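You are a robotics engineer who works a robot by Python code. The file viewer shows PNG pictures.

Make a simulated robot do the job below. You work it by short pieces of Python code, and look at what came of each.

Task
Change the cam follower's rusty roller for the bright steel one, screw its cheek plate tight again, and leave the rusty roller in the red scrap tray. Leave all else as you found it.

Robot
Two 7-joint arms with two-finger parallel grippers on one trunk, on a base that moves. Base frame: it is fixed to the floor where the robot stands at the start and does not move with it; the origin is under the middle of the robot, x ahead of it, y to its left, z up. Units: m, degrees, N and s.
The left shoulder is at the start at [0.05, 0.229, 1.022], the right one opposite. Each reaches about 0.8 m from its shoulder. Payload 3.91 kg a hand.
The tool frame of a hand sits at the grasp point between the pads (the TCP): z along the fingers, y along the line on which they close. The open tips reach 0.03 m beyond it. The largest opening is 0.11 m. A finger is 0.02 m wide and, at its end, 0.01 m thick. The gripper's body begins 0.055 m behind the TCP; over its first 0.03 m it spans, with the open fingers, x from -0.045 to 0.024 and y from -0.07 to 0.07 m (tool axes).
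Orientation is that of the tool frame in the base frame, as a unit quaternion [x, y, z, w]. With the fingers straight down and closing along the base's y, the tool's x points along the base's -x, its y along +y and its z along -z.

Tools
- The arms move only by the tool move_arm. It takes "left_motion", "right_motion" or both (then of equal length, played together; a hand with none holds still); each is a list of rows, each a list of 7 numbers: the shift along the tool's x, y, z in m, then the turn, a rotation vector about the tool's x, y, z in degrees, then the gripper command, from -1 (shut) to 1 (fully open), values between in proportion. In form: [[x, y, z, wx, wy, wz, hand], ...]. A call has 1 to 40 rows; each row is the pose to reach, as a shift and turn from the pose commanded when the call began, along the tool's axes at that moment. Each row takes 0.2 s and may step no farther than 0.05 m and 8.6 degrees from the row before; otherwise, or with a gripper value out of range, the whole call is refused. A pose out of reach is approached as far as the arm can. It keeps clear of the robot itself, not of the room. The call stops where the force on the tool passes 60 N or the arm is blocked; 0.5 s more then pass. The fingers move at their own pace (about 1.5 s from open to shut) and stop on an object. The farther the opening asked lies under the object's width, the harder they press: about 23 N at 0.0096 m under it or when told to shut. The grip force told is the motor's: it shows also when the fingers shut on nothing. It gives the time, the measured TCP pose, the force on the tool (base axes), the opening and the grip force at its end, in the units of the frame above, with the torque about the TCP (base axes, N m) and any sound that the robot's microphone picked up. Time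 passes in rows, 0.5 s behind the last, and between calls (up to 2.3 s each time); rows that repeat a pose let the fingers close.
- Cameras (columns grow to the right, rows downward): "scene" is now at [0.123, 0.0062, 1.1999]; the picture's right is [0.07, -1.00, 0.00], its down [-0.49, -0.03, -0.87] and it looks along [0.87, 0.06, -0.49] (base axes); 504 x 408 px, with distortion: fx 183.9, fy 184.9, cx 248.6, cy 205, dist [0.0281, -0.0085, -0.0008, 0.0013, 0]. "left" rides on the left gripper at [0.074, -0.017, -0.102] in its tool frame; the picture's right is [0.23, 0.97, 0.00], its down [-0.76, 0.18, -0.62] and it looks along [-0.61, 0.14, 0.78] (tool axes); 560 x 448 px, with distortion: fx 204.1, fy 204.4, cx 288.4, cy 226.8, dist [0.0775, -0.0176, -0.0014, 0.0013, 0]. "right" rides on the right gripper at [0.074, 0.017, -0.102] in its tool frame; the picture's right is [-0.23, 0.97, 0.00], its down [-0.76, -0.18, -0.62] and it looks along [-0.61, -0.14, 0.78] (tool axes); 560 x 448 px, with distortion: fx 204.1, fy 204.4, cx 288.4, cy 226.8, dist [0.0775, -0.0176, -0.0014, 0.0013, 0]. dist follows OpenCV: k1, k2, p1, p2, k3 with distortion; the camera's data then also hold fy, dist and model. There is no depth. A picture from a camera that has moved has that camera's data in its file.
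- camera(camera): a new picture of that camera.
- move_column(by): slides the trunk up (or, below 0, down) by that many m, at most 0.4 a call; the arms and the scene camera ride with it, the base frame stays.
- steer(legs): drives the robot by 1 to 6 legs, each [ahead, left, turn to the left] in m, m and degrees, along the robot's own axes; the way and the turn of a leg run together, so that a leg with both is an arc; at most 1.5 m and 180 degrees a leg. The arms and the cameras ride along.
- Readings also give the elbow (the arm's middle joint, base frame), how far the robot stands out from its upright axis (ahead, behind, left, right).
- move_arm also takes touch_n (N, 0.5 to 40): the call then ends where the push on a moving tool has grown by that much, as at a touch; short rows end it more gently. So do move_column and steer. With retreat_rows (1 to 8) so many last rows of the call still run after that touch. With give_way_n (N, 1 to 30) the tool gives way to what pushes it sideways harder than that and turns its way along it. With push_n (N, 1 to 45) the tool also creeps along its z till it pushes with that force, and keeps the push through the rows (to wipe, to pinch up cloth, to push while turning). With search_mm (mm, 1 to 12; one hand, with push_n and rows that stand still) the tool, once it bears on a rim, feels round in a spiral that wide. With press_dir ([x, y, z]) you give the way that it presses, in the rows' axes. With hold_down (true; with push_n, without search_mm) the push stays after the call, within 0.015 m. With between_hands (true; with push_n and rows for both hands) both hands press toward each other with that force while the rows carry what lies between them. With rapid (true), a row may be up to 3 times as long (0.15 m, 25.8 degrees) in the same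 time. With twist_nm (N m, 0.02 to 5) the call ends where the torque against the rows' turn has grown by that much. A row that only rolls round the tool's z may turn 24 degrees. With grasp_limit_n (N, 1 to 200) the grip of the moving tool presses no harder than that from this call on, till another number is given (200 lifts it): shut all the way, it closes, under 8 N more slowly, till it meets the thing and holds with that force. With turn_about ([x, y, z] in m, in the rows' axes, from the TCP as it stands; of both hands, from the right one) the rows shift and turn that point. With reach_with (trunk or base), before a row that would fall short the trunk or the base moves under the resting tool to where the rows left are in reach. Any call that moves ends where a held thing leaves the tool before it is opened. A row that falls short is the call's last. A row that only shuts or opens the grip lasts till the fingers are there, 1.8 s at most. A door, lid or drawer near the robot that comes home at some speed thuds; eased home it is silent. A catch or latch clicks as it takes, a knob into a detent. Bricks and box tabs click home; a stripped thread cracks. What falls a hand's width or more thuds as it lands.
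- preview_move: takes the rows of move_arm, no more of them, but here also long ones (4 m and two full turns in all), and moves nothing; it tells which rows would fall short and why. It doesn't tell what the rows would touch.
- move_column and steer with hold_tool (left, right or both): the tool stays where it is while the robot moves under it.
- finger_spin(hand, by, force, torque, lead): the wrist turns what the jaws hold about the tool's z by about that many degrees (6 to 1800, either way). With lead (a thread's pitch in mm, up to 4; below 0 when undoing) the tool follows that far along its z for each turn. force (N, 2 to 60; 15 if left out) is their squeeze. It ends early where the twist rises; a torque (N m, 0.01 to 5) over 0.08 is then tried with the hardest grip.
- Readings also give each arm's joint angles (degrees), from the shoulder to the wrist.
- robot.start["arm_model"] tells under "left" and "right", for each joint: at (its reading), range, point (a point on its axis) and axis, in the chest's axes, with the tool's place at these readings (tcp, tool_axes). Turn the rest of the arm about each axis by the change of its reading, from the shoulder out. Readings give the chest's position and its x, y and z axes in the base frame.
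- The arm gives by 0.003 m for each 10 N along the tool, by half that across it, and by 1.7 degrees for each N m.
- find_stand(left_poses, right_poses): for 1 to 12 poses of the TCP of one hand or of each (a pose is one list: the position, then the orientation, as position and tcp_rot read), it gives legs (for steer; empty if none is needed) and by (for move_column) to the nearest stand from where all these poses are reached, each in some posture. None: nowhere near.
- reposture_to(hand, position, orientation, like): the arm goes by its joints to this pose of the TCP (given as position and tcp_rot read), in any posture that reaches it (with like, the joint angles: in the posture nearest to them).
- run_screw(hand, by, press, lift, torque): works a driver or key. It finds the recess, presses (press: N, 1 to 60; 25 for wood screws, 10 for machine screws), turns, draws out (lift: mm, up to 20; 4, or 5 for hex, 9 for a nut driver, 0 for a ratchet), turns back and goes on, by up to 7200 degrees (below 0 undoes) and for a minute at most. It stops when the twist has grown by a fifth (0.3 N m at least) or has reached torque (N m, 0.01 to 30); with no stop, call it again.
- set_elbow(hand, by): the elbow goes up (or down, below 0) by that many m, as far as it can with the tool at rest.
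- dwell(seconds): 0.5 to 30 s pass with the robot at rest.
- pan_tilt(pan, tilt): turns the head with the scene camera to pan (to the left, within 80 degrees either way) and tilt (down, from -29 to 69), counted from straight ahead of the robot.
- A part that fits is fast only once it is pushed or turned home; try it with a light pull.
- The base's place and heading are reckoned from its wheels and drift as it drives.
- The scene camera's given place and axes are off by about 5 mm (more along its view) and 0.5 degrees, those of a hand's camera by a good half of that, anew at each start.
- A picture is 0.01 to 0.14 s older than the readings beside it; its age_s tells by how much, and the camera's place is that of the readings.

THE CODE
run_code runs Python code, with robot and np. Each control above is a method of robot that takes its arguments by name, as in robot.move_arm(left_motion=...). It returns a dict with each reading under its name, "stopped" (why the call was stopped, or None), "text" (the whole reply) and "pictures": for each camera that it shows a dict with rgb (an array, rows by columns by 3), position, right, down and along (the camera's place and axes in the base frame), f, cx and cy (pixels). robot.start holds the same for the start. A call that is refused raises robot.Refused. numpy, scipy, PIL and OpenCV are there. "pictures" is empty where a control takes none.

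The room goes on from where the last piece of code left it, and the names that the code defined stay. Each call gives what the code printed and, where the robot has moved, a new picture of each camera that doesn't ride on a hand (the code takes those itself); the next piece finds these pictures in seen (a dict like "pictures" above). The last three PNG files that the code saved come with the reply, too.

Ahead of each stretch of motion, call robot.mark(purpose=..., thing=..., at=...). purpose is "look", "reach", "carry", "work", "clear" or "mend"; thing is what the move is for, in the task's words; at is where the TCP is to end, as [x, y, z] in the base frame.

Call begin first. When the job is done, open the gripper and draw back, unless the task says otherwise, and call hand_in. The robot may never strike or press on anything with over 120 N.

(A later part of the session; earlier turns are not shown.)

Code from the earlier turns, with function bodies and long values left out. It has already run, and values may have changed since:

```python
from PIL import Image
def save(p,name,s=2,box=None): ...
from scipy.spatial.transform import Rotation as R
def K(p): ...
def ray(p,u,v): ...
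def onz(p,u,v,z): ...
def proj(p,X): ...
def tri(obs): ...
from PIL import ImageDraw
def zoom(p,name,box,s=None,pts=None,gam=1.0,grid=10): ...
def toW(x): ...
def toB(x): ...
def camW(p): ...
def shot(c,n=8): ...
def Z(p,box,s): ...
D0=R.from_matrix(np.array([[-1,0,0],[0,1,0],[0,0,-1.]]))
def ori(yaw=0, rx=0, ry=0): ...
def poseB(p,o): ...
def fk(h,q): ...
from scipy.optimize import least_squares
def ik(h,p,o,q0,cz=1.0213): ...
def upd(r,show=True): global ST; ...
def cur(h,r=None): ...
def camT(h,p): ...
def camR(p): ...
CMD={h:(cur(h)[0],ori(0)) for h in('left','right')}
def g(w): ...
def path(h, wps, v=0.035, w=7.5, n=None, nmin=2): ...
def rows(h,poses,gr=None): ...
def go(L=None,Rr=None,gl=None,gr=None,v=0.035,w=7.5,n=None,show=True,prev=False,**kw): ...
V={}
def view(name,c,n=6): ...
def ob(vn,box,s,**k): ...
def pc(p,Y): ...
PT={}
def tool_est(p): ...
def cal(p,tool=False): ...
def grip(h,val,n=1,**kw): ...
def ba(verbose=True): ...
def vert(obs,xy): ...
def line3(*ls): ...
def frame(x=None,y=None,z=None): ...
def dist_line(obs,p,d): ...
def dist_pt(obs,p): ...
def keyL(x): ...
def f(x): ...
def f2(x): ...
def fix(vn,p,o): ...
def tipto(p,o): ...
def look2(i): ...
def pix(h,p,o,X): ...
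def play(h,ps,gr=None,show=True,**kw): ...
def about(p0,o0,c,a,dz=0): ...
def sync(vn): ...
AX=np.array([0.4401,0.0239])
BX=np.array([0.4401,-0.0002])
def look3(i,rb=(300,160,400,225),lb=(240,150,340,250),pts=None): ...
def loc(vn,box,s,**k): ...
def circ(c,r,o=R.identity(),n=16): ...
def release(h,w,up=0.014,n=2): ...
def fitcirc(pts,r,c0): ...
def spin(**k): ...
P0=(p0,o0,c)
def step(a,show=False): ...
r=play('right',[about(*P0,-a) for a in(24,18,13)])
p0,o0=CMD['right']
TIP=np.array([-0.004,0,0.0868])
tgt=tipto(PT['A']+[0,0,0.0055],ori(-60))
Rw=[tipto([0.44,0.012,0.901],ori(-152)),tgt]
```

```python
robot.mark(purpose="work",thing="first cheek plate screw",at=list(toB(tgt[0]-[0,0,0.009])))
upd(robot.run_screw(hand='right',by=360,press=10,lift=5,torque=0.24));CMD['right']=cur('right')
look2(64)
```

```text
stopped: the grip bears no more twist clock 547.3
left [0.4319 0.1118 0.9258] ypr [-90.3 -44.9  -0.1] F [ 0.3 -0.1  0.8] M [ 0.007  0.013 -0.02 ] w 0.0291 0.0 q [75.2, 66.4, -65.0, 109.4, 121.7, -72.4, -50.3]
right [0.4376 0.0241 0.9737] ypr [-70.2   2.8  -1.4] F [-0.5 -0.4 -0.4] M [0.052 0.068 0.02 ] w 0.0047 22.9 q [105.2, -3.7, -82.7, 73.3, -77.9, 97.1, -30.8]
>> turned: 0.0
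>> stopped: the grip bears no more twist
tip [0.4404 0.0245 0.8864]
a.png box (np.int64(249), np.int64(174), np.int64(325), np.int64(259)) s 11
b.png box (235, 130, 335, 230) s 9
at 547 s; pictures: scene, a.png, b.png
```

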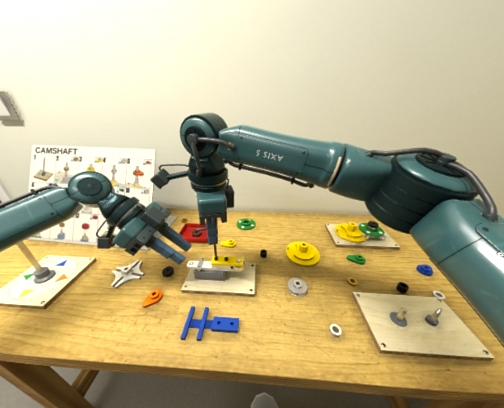

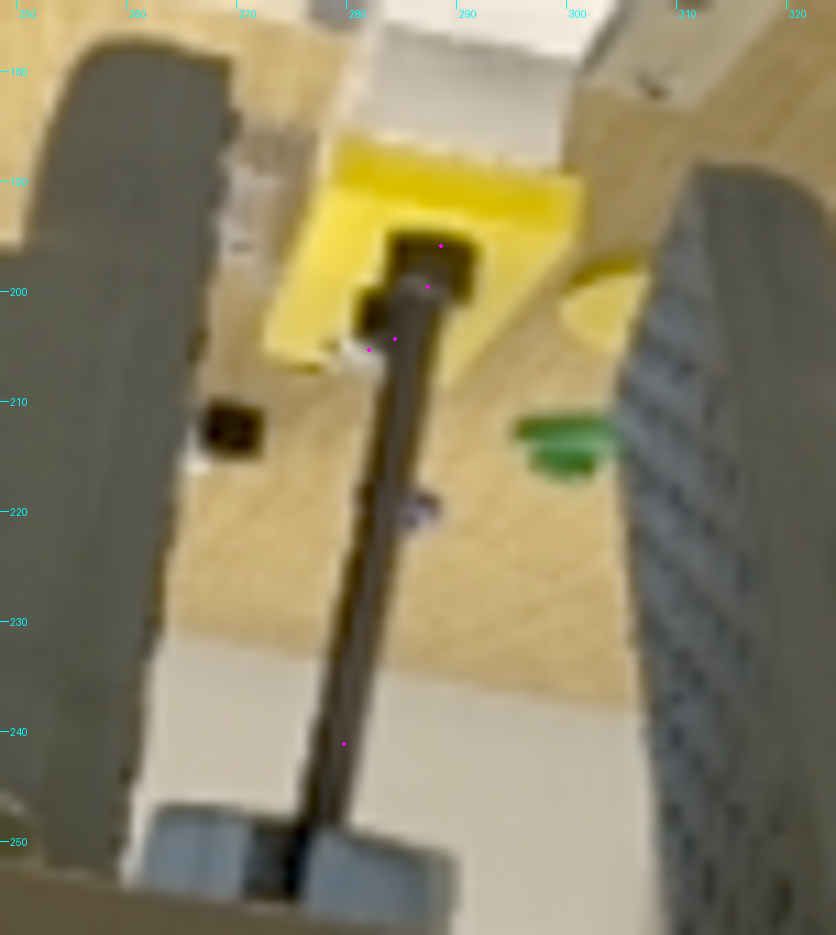

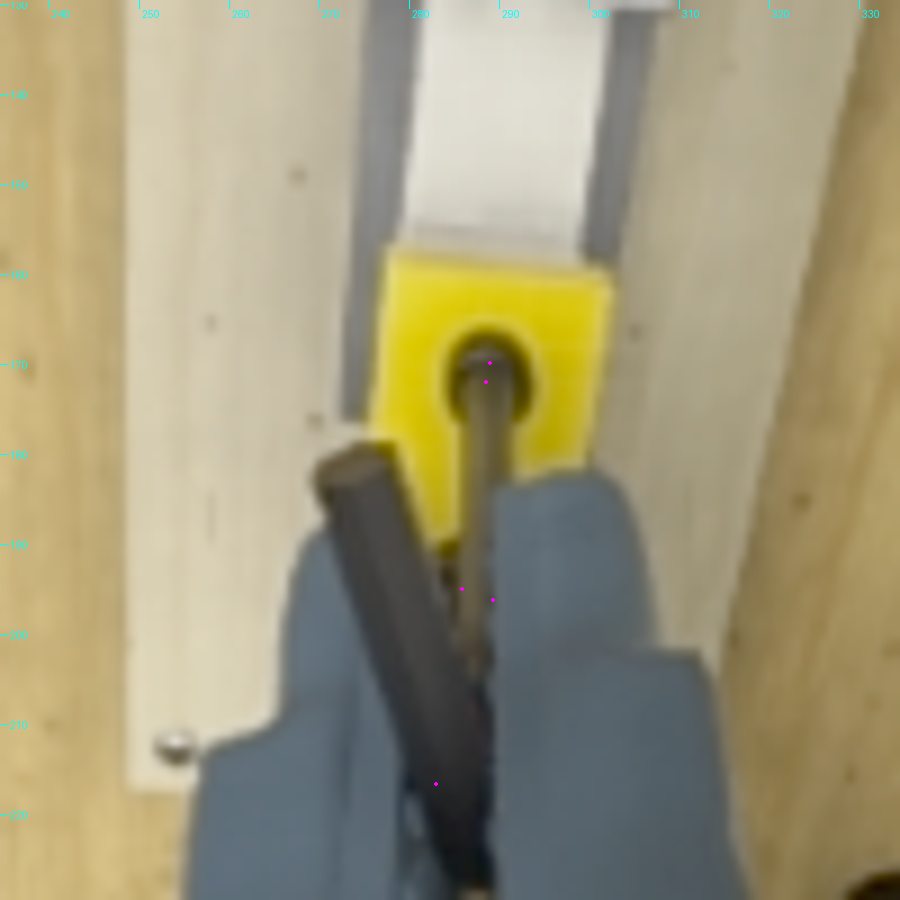

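```python
p0,o0=CMD['right'];c=p0+o0.apply(TIP);P0=(p0,o0,c)
ims=[]
for a in(5,10,15,20,25,30,35,40,45):
    r=step(a);view(f'RA{a}','right',3);ims.append(f'RA{a}')
    if abs(r['right_moment'][2])>0.6 or r['right_gripper_width']>0.0056: break
ANG=a
def strip(names,box,s,fn,gam=.6):
    out=[]
    for n in names:
        a=(255*(V[n]['rgb']/255.)**gam).astype(np.uint8);im=Image.fromarray(a).crop(box);out.append(np.array(im.resize((im.width*s,im.height*s),Image.BICUBIC)))
    Image.fromarray(np.hstack(out)).save(fn)
strip(['R64']+ims,(260,145,305,230),6,'a.png')
```

```text
5 None yaw [-74.7   2.7  -1.2] M [-0.03, 0.04, 0.22] F [0.3, 0.8, 0.3] w 0.0045 23.2 []
10 None yaw [-80.    2.5  -1.8] M [0.01, -0.02, 0.28] F [1.5, 0.6, 1.1] w 0.0052 23.4 []
15 None yaw [-84.8   2.6  -2.6] M [0.02, -0.11, 0.3] F [2.9, 0.9, 0.3] w 0.0058 22.6 []
at 549 s; pictures: scene, a.png
```

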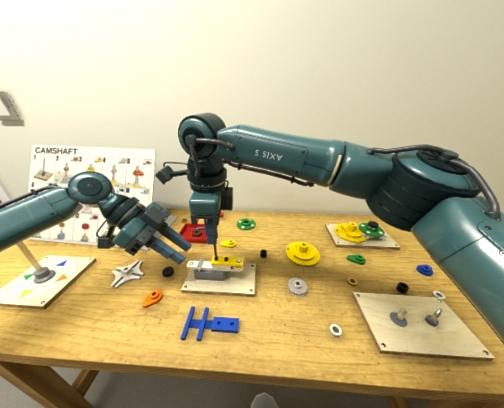

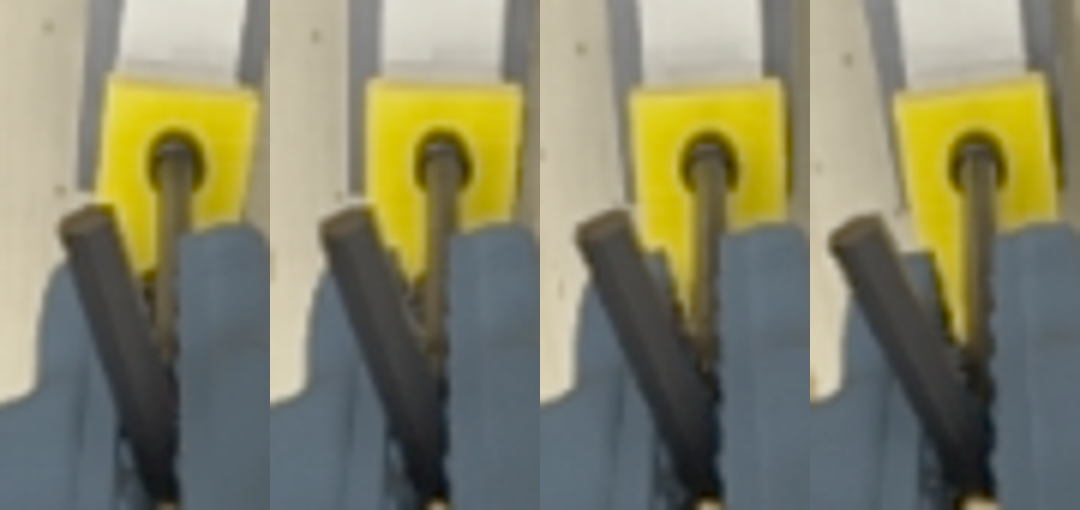

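```python
strip(['R13','R15','R16','R17','R18','R58','R59','R63','R64'],(262,160,298,205),5,'a.png',gam=.7)
im=Image.open('a.png');d=ImageDraw.Draw(im)
for i in range(9):
    d.line([i*180+45,80,i*180+45,150],fill=(255,0,255));d.line([i*180+40,110,i*180+100,110],fill=(255,0,255))
im.save('a.png')
print(ST['text'])
```

```text
clock: 548.9
left_position: [0.8191, 0.1599, 0.9255]
left_tcp_rot: [0.745, 0.547, -0.306, 0.228]
left_wrist_force: [-0.3, 0.3, 0.6]
left_moment: [0.0, -0.01, 0.0]
left_gripper_width: 0.0291
left_gripper_force: 0.1
left_joint angles: [75.2, 66.4, -65.0, 109.4, 121.7, -72.4, -50.3]
left_elbow: [0.6897, 0.5273, 0.9951]
right_position: [0.7989, 0.0753, 0.9726]
right_tcp_rot: [0.776, 0.63, 0.031, 0.006]
right_wrist_force: [2.9, 0.9, 0.3]
right_moment: [0.02, -0.11, 0.3]
right_gripper_width: 0.0058
right_gripper_force: 22.6
right_joint angles: [106.1, -3.8, -83.8, 73.7, -77.9, 96.3, -16.1]
right_elbow: [0.6357, -0.1827, 1.1109]
right joints allow a turn about the tool's z of: [220.0, -150.0]
trunk travel left (down, up): [-0.243, 0.26]
robot x, y, heading: [0.3572, 0.1019, -16.9]
stands out: [0.482, 0.295, 0.574, 0.295]
chest position: [0.36, 0.1, 1.022]
chest axes: [[0.9552, -0.296, -0.0003], [0.296, 0.9552, -0.0001], [0.0003, 0.0, 1.0]]
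head pan, tilt: [3.8, 29.1]
at 549 s; pictures: a.png
```

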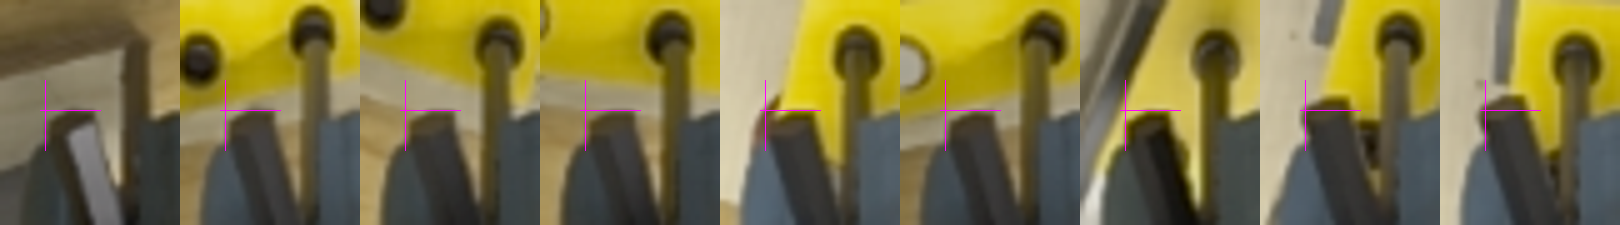

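```python
play('right',[about(*P0,-a) for a in(11,7.5)])
robot.mark(purpose="mend",thing="hex key",at=list(toB(CMD['right'][0]+[0,0.01,0])))
go(L=[([0.335,0.10,0.935],ori(-90,rx=-45))],v=0.025,show=False)
view('R65','right');view('L65','left');view('S65','scene')
grip('right',g(0.012))
view('R66','right');view('L66','left');view('S66','scene')
strip(['R65','R66'],(255,145,315,245),9,'a.png')
u,v=proj(cal('L66'),PT['A'])[0].astype(int);LB=(u-45,v-20,u+35,v+80);print(LB)
strip(['L65','L66'],LB,8,'b.png')
strip(['S65','S66'],(190,195,240,275),12,'c.png')
```

```text
stopped: None clock 549.6
left [0.4322 0.1117 0.9256] ypr [-90.3 -44.9  -0.1] F [-0.5  0.7  0.2] M [ 0.    0.   -0.03] w 0.0291 0.1 q [75.2, 66.4, -65.0, 109.4, 121.7, -72.4, -50.3]
right [0.4371 0.0245 0.9738] ypr [-77.6   2.7  -1.8] F [ 1.9 -0.1 -0.2] M [-0.005 -0.085  0.11 ] w 0.0049 23.1 q [105.6, -3.7, -83.2, 73.6, -77.9, 96.7, -23.5]
>> right joints allow a turn about the tool's z of: [200.0, -150.0]
stopped: None clock 551.7
left [0.3349 0.1002 0.9356] ypr [-90.4 -44.8  -0.1] F [-0.5 -0.1  0.6] M [-0.032  0.001 -0.02 ] w 0.0291 0.0 q [72.9, 79.7, -61.2, 130.8, 124.5, -66.2, -42.8]
right [0.4373 0.0246 0.9738] ypr [-77.6   2.7  -1.7] F [-0.6 -0.2 -1.1] M [-0.007 -0.013  0.   ] w 0.0116 0.1 q [105.6, -3.8, -83.2, 73.3, -77.8, 96.8, -23.5]
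>> right joints allow a turn about the tool's z of: [200.0, -150.0]
(np.int64(332), np.int64(185), np.int64(412), np.int64(285))
at 552 s; pictures: scene, a.png, b.png, c.png
```

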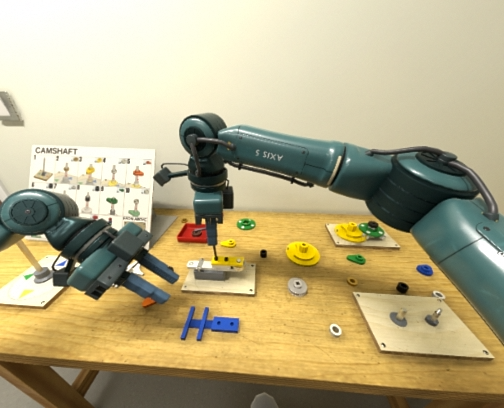

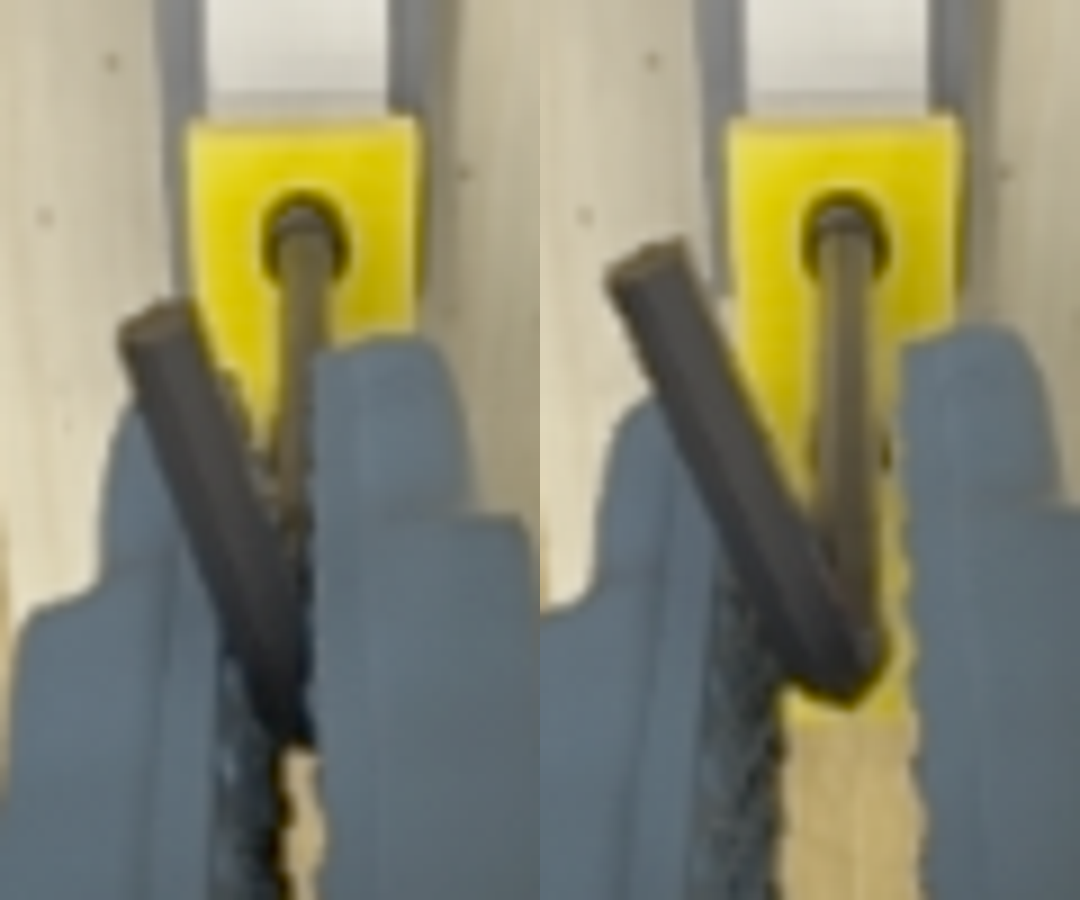

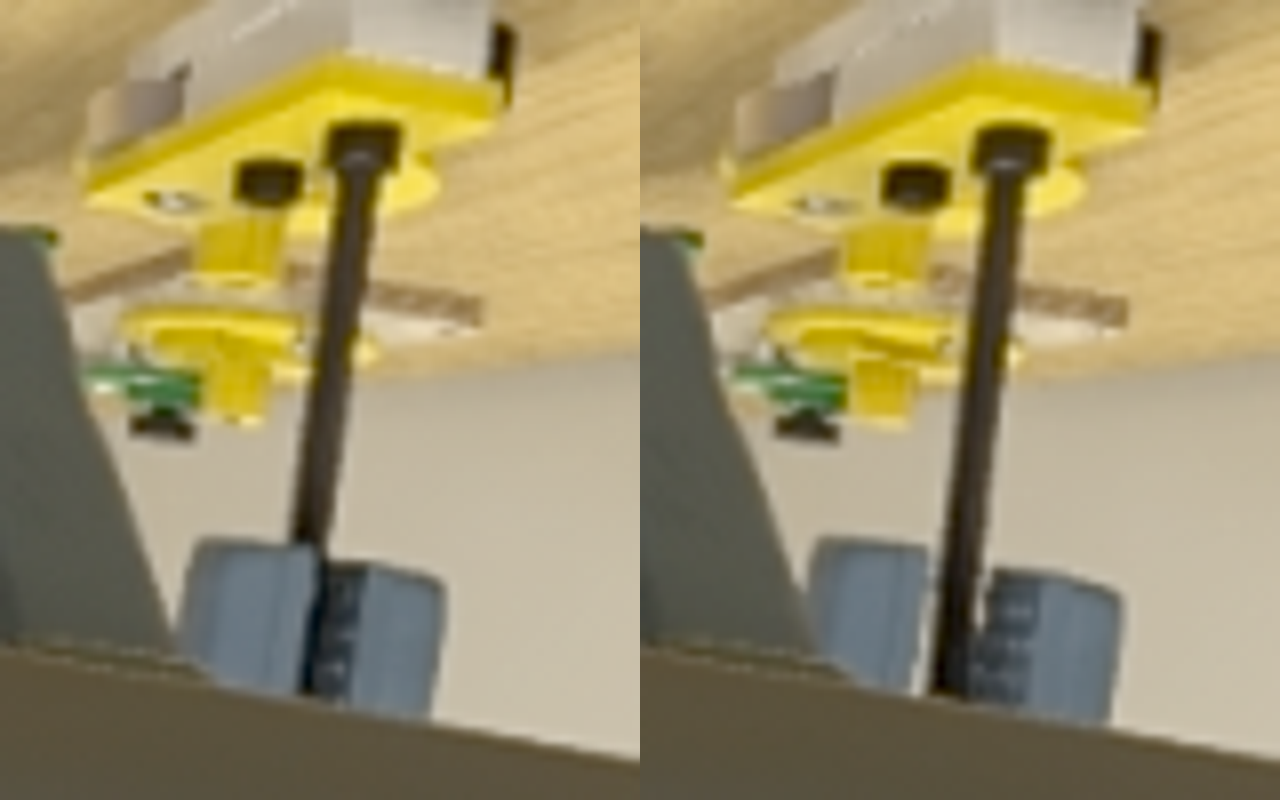

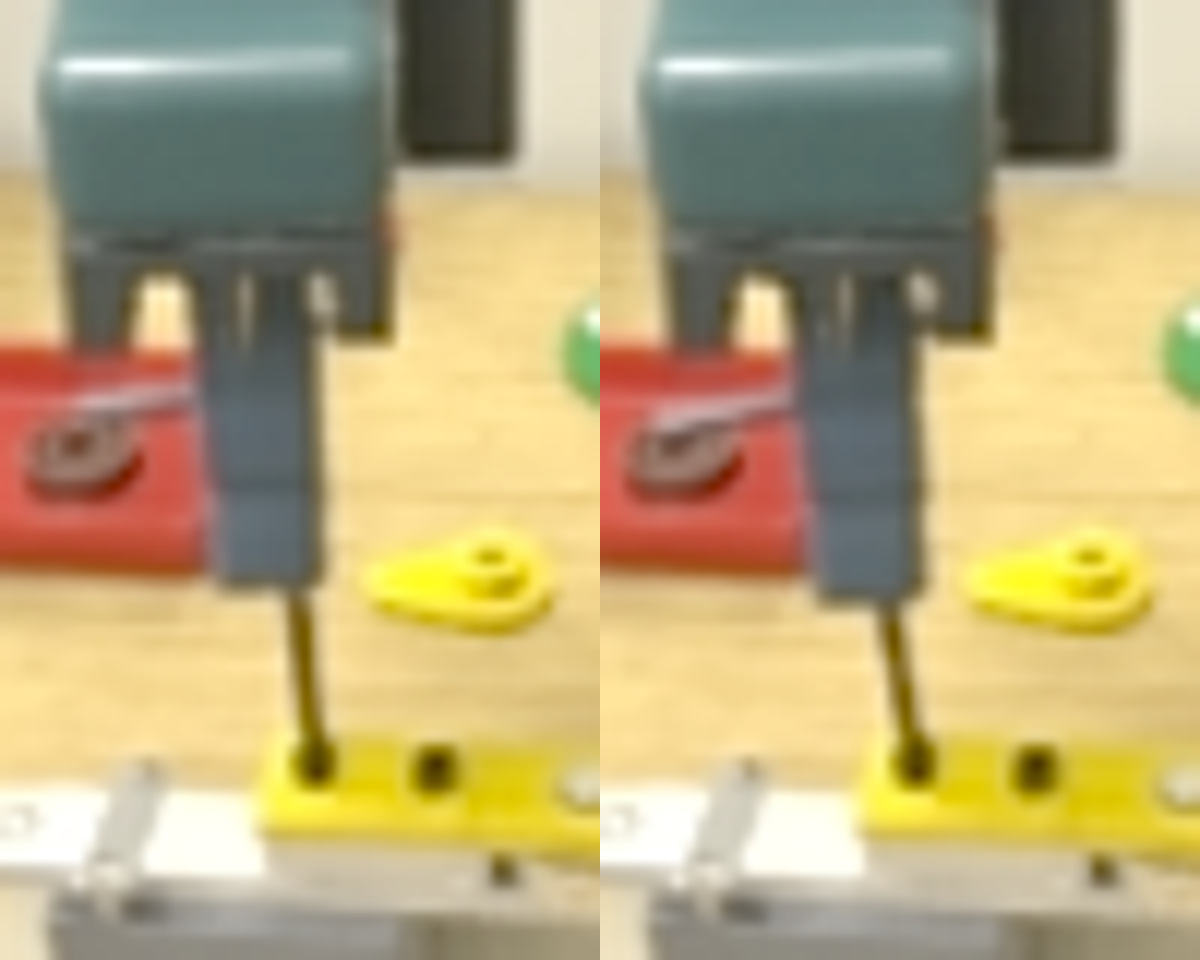

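```python
ct=cal('R66',True)
def keyR(x,tip=None):
    Q=R.from_rotvec(x,degrees=True);tip=TIP if tip is None else tip
    return tip-Q.apply([0,0,0.093]),Q.apply([0,0,1]),Q.apply([1,0,0])
def fitkey(st,ll,sl,tip=None):
    def f(x):
        b,dl,ds=keyR(x,tip);return np.r_[proj(ct,b+0.0325*ds)[0]-st,dist_line((ct,*ll),b,dl),dist_line((ct,*sl),b,ds),x*.02]
    s=least_squares(f,np.zeros(3));print(s.x,s.fun[:4].round(2),keyR(s.x,tip)[0]);return s.x
zz=lambda x,y:np.array([255+x/9-.5,145+y/9-.5])
x0=fitkey([275.4,184.2],[287.8,180],[280.6,200])
x1=fitkey(zz(157,325),zz(303,330),zz(240,540))
x2=fitkey(zz(108,263),zz(305,450),zz(240,540))
b,dl,ds=keyR(x2);a,o=tool_est(V['R66'])
kp=[a+o.apply(q) for q in(TIP,b+0.04*dl,b+0.02*dl,b,b+0.0325*ds)]
V['S66']['fit']=V['S6']['fit']
zoom(cal('L66'),'a.png',LB,8,pts=kp+[PT['A'],PT['B']],gam=.6);zoom(cal('S66'),'b.png',(190,195,240,275),12,pts=kp+[PT['A'],PT['B']],gam=.6);zoom(cal('R66'),'c.png',(255,145,315,245),9,pts=kp,gam=.6)
print('key axis in W',o.apply(dl),'short',o.apply(ds))
```

```text
[-0.9375 -0.1653  2.4032] [ 0.2  -0.07  0.76 -0.58] [-0.0037 -0.0015 -0.0062]
[ 0.0185 -1.4235 -2.6777] [ 0.1  -0.06  0.66 -0.39] [-0.0017 -0.     -0.0062]
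[ 0.7855 -3.7925 -7.7079] [ 0.06 -0.07  0.39 -0.38] [ 0.0022  0.0009 -0.006 ]
a.png box (np.int64(332), np.int64(185), np.int64(412), np.int64(285)) s 8
b.png box (190, 195, 240, 275) s 12
c.png box (255, 145, 315, 245) s 9
key axis in W [ 0.0346 -0.0207 -0.9992] short [-0.3432  0.9387 -0.0314]
at 552 s; pictures: a.png, b.png, c.png
```

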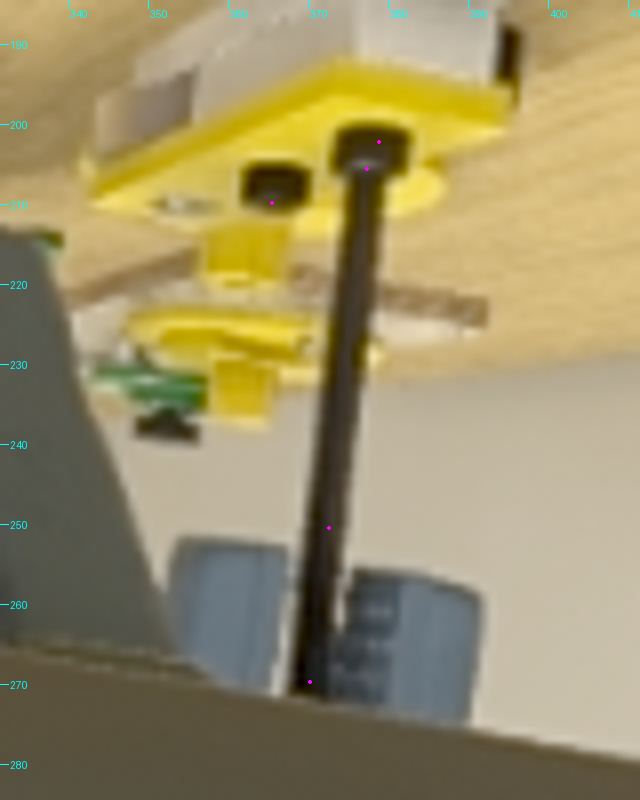

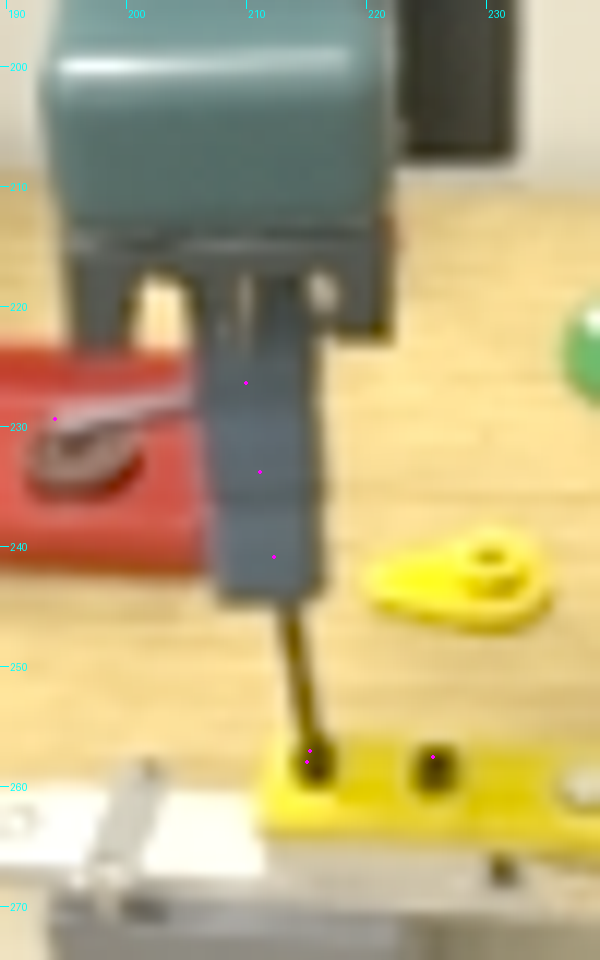

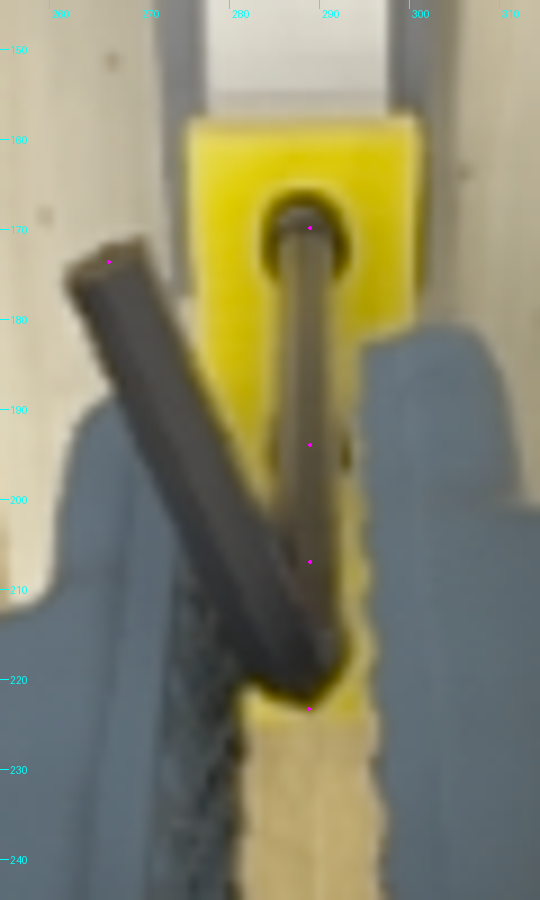

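```python
import inspect
view('R67','right');view('L67','left');view('S67','scene');V['S67']['fit']=V['S6']['fit']
b,dl,ds=keyR(x2)
a,o=tool_est(V['R67'])
kp=[a+o.apply(TIP),a+o.apply(b),a+o.apply(b+0.025*ds),a+o.apply(b+0.036*dl)]
zoom(cal('R67'),'a.png',(180,100,400,330),5,pts=kp,gam=0.6)
zoom(cal('L67'),'b.png',(0,0,560,448),2,pts=kp,gam=0.6,grid=50)
zoom(cal('S67'),'c.png',(150,80,400,330),4,pts=kp,gam=0.7,grid=20)
print(b,dl,ds)
```

```text
a.png box (180, 100, 400, 330) s 5
b.png box (0, 0, 560, 448) s 2
c.png box (150, 80, 400, 330) s 4
[ 0.0022  0.0009 -0.006 ] [-0.0669 -0.0092  0.9977] [ 0.9888 -0.1345  0.065 ]
at 552 s; pictures: a.png, b.png, c.png
```

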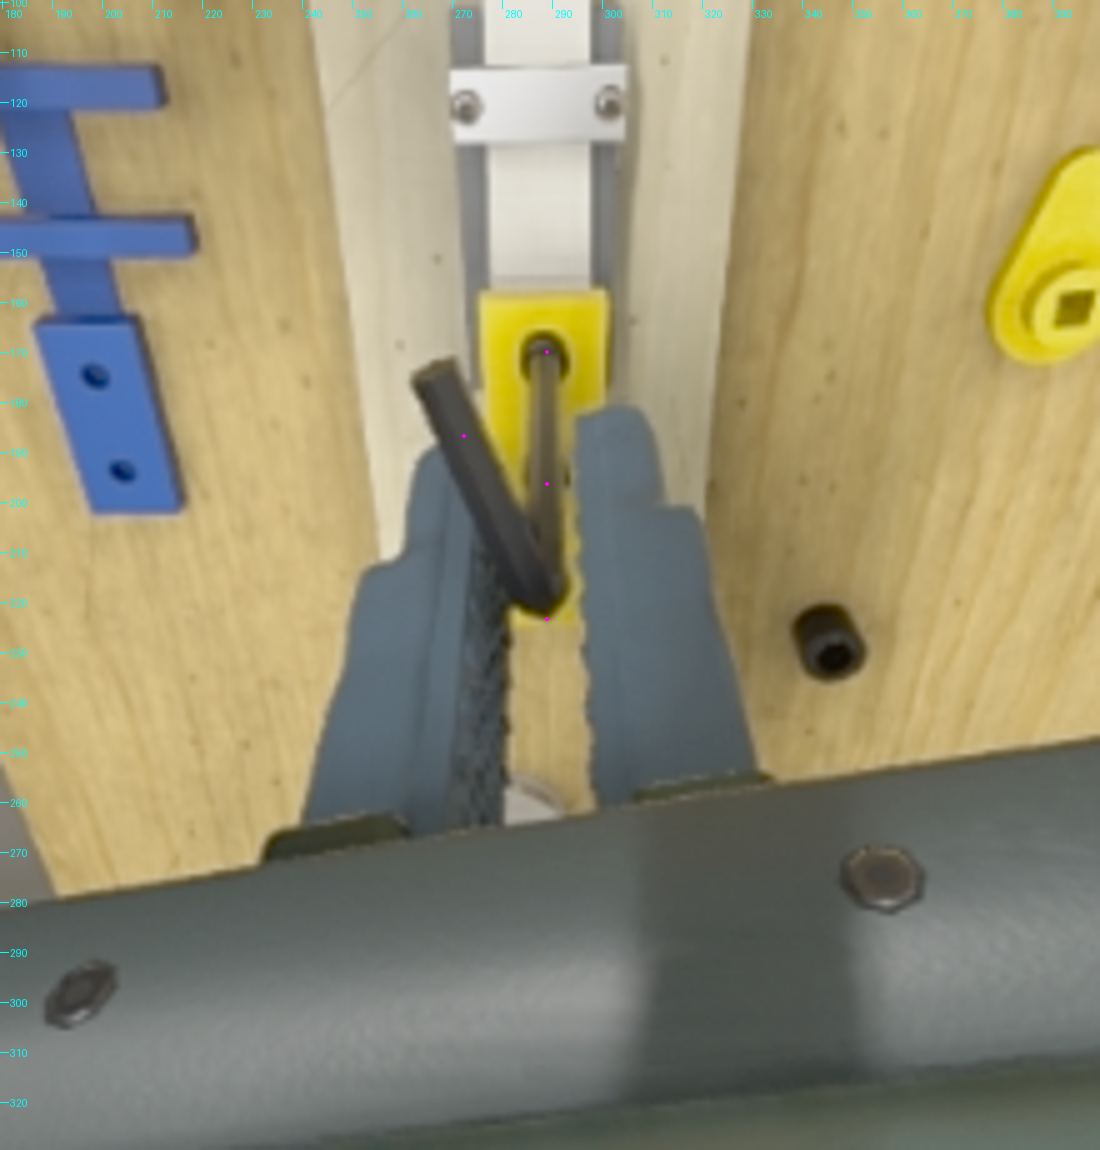

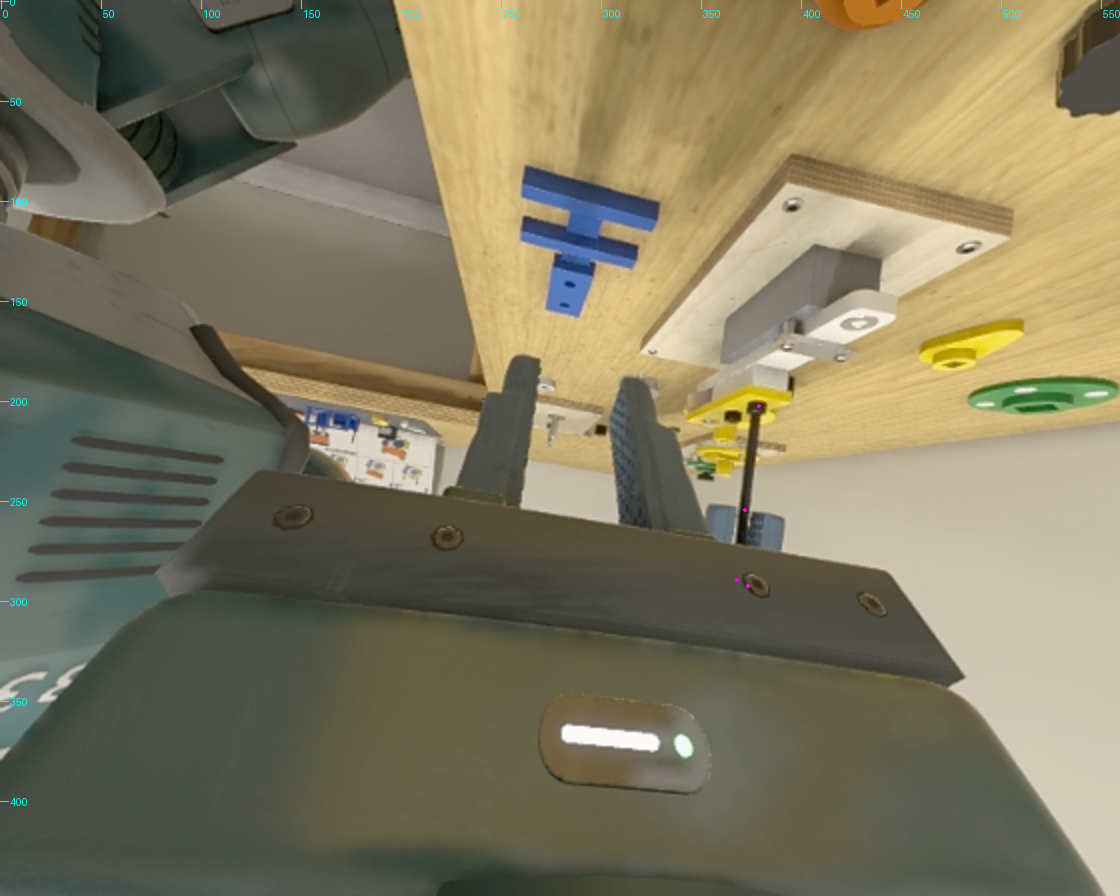

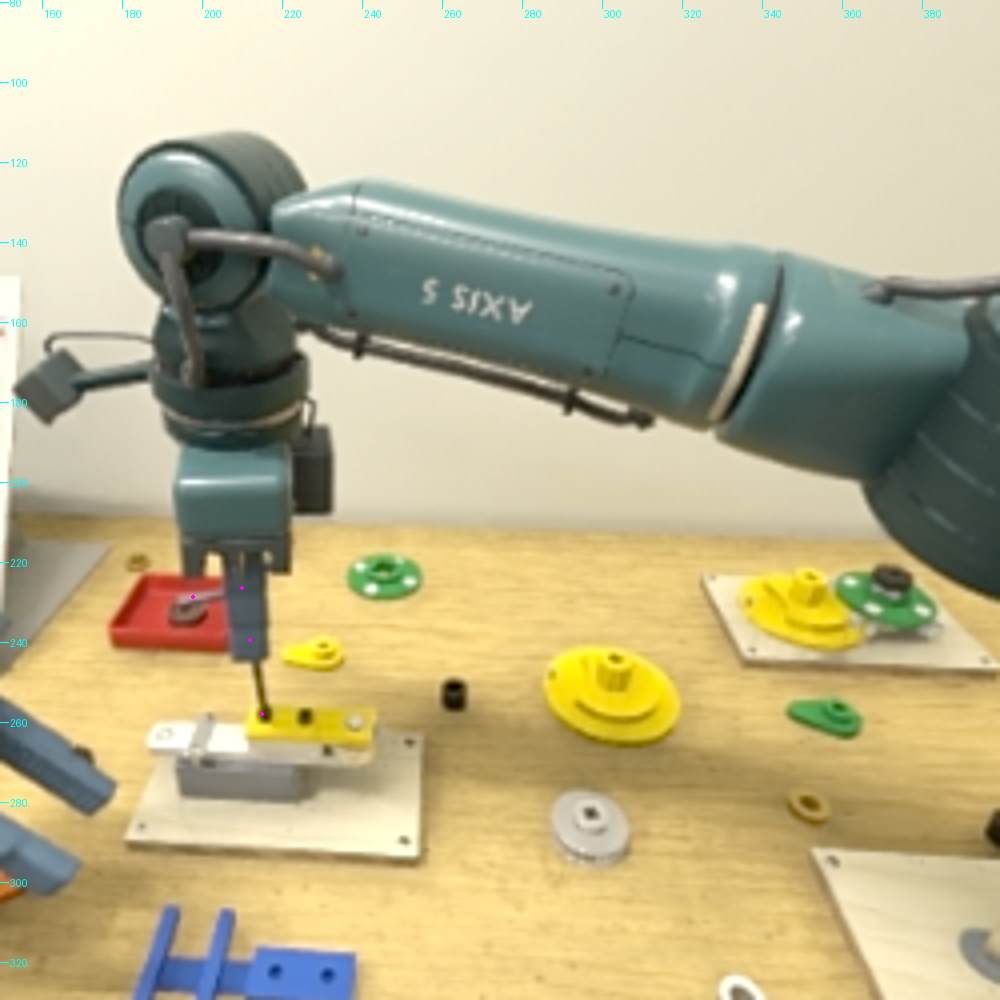

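```python
pc,oc=CMD['right']
tipW=pc+oc.apply([-0.004,-0.0007,0.0868])
Qk=oc*R.from_rotvec([1.2,-3.7,-9.0],degrees=True)
on=Qk*R.from_euler('y',-8,degrees=True)
TIPn=np.array([0.0023,0,0.0861])
pn=tipW-on.apply(TIPn)
print(tipW,pn,(on*D0.inv()).as_euler('zxy',degrees=True))
robot.mark(purpose='reach',thing='hex key standing in the screw',at=list(toB(pn)))
go(Rr=[(pn,on)],v=0.008,w=6)
view('R68','right');view('S68','scene');V['S68']['fit']=V['S6']['fit']
a,o=tool_est(V['R68'])
b,dl,ds=keyR([0,8,0],TIPn)
kp=[a+o.apply(TIPn),a+o.apply(b),a+o.apply(b+0.025*ds),a+o.apply(b+0.036*dl)]
zoom(cal('R68'),'a.png',(220,120,360,270),7,pts=kp,gam=0.6)
zoom(cal('S68'),'c.png',(170,200,260,280),11,pts=kp,gam=0.7,grid=20)
```

```text
[0.4403 0.0244 0.8869] [0.4343 0.0354 0.9721] [-68.4049  -8.7683  -4.5908]
stopped: None clock 553.0
left [0.335  0.1002 0.9356] ypr [-90.4 -44.8  -0.1] F [-0.1 -0.   0.2] M [-0.013  0.007 -0.01 ] w 0.0291 0.0 q [73.0, 79.7, -61.2, 130.7, 124.6, -66.3, -42.8]
right [0.4344 0.0358 0.9711] ypr [-68.3  -8.8  -4.5] F [-0.5 -0.3  0.3] M [0.019 0.006 0.01 ] w 0.0116 0.1 q [110.9, -12.6, -90.1, 64.8, -75.7, 102.0, -34.3]
>> right joints allow a turn about the tool's z of: [210.0, -140.0]
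a.png box (220, 120, 360, 270) s 7
c.png box (170, 200, 260, 280) s 11
at 553 s; pictures: scene, a.png, c.png
```

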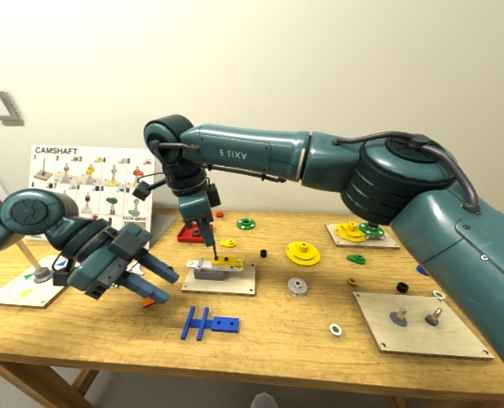

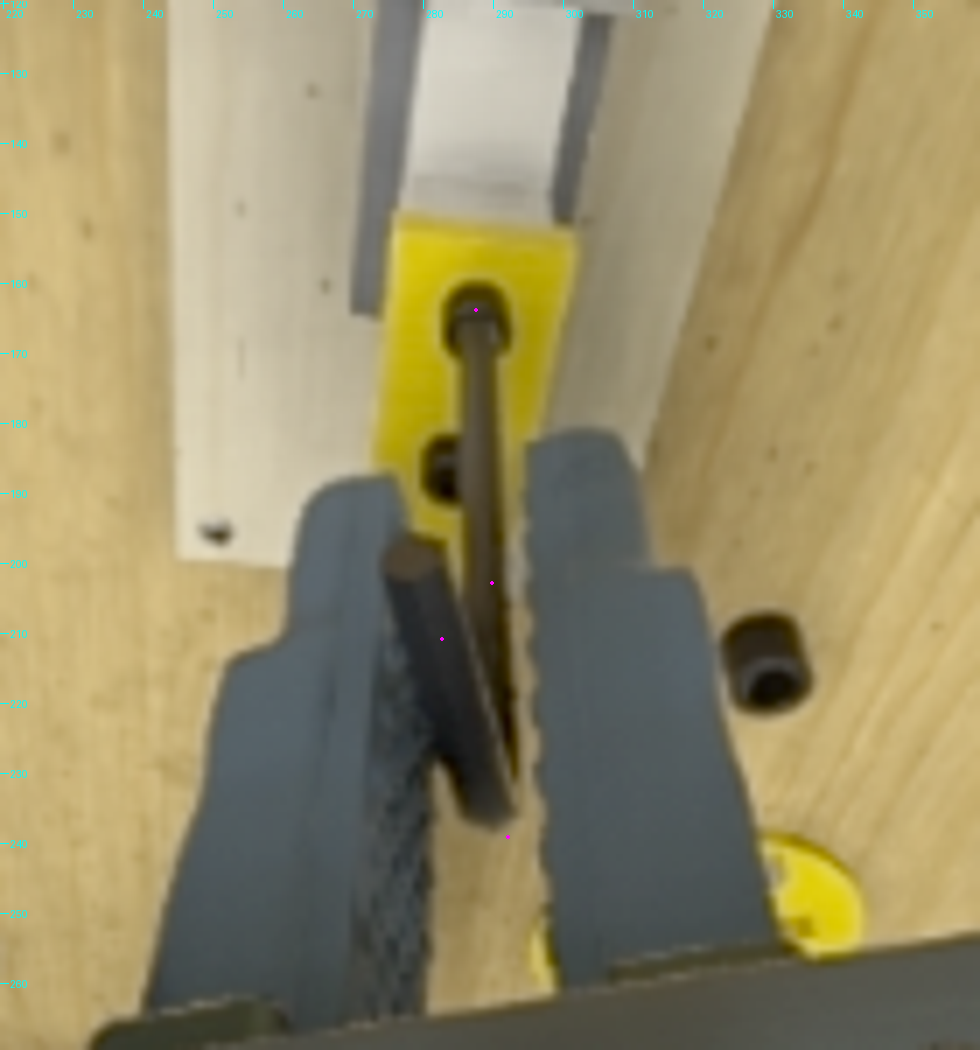

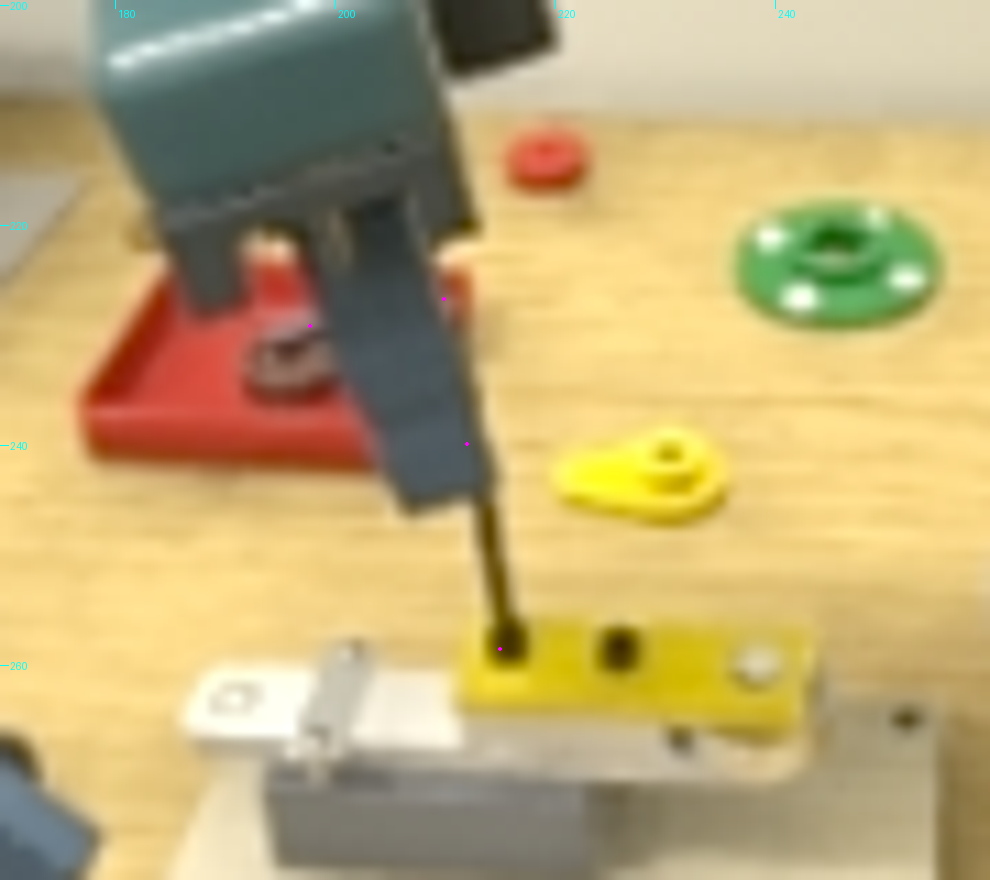

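```python
TIP=TIPn.copy()
KQ=R.from_euler('y',8,degrees=True)   # key frame in the tool frame
r=grip('right',-1,grasp_limit_n=200)
def keyori(yaw): return ori(yaw)*KQ.inv()
yk=(Qk*D0.inv()).as_euler('zxy',degrees=True)[0];print(yk)
p0,o0=tipto(tipW,keyori(yk))
P0=(p0,o0,tipW.copy())
robot.mark(purpose='work',thing='cheek plate screw',at=list(toB(about(*P0,-15)[0])))
r=play('right',[about(*P0,-3),about(*P0,-7),about(*P0,-10)])
view('R69','right')
a,o=tool_est(V['R69'])
kp=[a+o.apply(TIPn),a+o.apply(b),a+o.apply(b+0.025*ds),a+o.apply(b+0.036*dl)]
zoom(cal('R69'),'a.png',(220,120,360,270),7,pts=kp,gam=0.6)
```

```text
stopped: None clock 553.5
left [0.3351 0.1001 0.9357] ypr [-90.4 -44.8  -0.1] F [ 1.1 -0.2 -0.3] M [-0.006  0.019 -0.02 ] w 0.0291 0.0 q [73.0, 79.7, -61.2, 130.7, 124.5, -66.3, -42.8]
right [0.4344 0.0356 0.9713] ypr [-68.3  -8.8  -4.5] F [ 0.3 -0.1 -1.1] M [-0.041 -0.002  0.   ] w 0.0045 23.3 q [110.9, -12.6, -90.1, 64.8, -75.8, 102.0, -34.2]
>> right joints allow a turn about the tool's z of: [210.0, -140.0]
-68.66380124085453
stopped: None clock 554.5
left [0.3351 0.1001 0.9356] ypr [-90.4 -44.8  -0.1] F [ 0.  -0.4  0.2] M [ 0.013 -0.007  0.04 ] w 0.0291 0.0 q [73.0, 79.7, -61.2, 130.7, 124.5, -66.3, -42.8]
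right [0.4389 0.0342 0.9723] ypr [-78.1  -7.6  -1.6] F [ 1.9 -1.   2.5] M [ 0.076 -0.008  0.3  ] w 0.0045 22.8 q [110.3, -12.3, -90.0, 62.5, -74.0, 102.2, -26.8]
>> right joints allow a turn about the tool's z of: [210.0, -140.0]
a.png box (220, 120, 360, 270) s 7
at 554 s; pictures: scene, a.png
```

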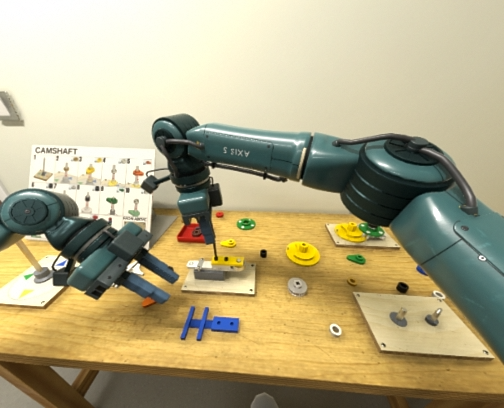

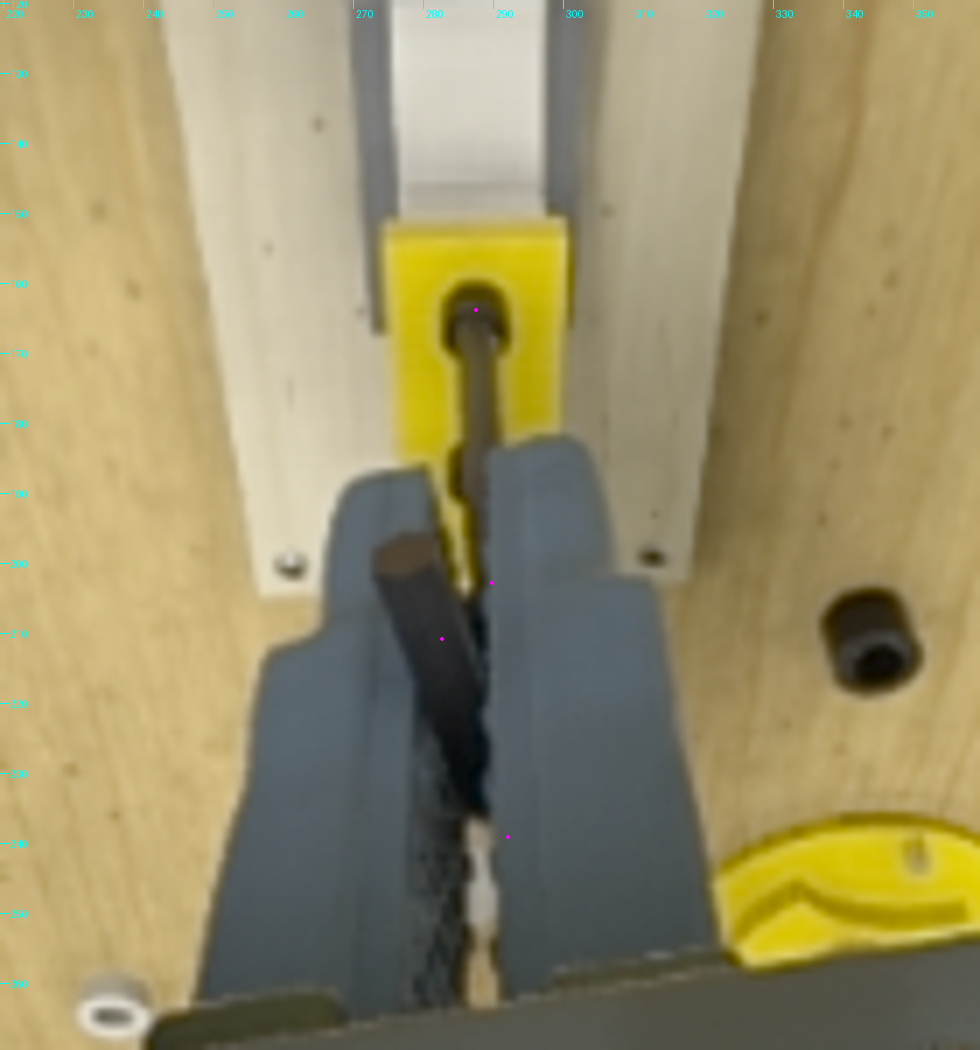

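```python
for aa in (15,20,25,30,35,40):
    r=step(aa)
    if r['stopped'] or r['right_moment'][2]>0.45 or r['right_gripper_width']>0.0055: break
```

```text
15 None yaw [-82.8  -7.8  -1.1] M [0.1, -0.03, 0.43] F [0.6, -1.5, 1.7] w 0.0046 22.6 []
20 None yaw [-87.9  -7.8  -0.2] M [0.15, -0.16, 0.49] F [1.7, -2.2, 2.6] w 0.0051 23.2 []
at 556 s; pictures: scene
```

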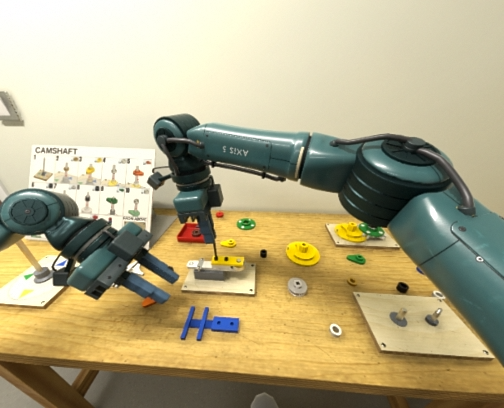

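```python
tB=tipW+np.array([0,BX[1]-AX[1],0])
pB,oB=tipto(tB+[0,0,0.008],keyori(-64.4))
robot.mark(purpose='reach',thing='second cheek plate screw',at=list(toB(pB)))
r=play('right',[about(*P0,-13),about(*P0,-6),about(*P0,-5,dz=0.003),about(*P0,-5,dz=0.011),
   tipto((tipW+tB)/2+[0,0,0.013],keyori(-69)),tipto(tB+[0,0,0.011],keyori(-65)),(pB,oB)])
def look3(i):
    view(f'L{i}','left');view(f'R{i}','right')
    a,o=tool_est(V[f'R{i}']);kp=[a+o.apply(TIP),a+o.apply(TIP-0.05*KQ.apply([0,0,1])),PT['A'],PT['B'],PT['pin']];print('tip',kp[0])
    u,v=proj(cal(f'L{i}'),PT['A'])[0].astype(int)
    zoom(cal(f'L{i}'),'a.png',(u-38,v-25,u+38,v+60),11,pts=kp,gam=0.6)
    zoom(cal(f'R{i}'),'b.png',(235,120,335,220),9,pts=kp,gam=0.6)
look3(70)
```

```text
stopped: None clock 557.5
left [0.3351 0.1003 0.9356] ypr [-90.2 -44.8  -0.2] F [ 0.4 -0.6  0.5] M [-0.012  0.038 -0.01 ] w 0.0291 0.1 q [73.0, 79.7, -61.2, 130.7, 124.5, -66.3, -42.8]
right [0.4359 0.0097 0.9792] ypr [-64.2  -7.2  -3. ] F [ 0.3 -0.2 -1. ] M [-0.003  0.01  -0.03 ] w 0.0048 23.3 q [110.5, -6.7, -88.3, 70.3, -75.1, 102.4, -38.1]
>> right joints allow a turn about the tool's z of: [230.0, -130.0]
tip [0.4395 0.0009 0.8938]
a.png box (np.int64(339), np.int64(180), np.int64(415), np.int64(265)) s 11
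b.png box (235, 120, 335, 220) s 9
at 557 s; pictures: scene, a.png, b.png
```

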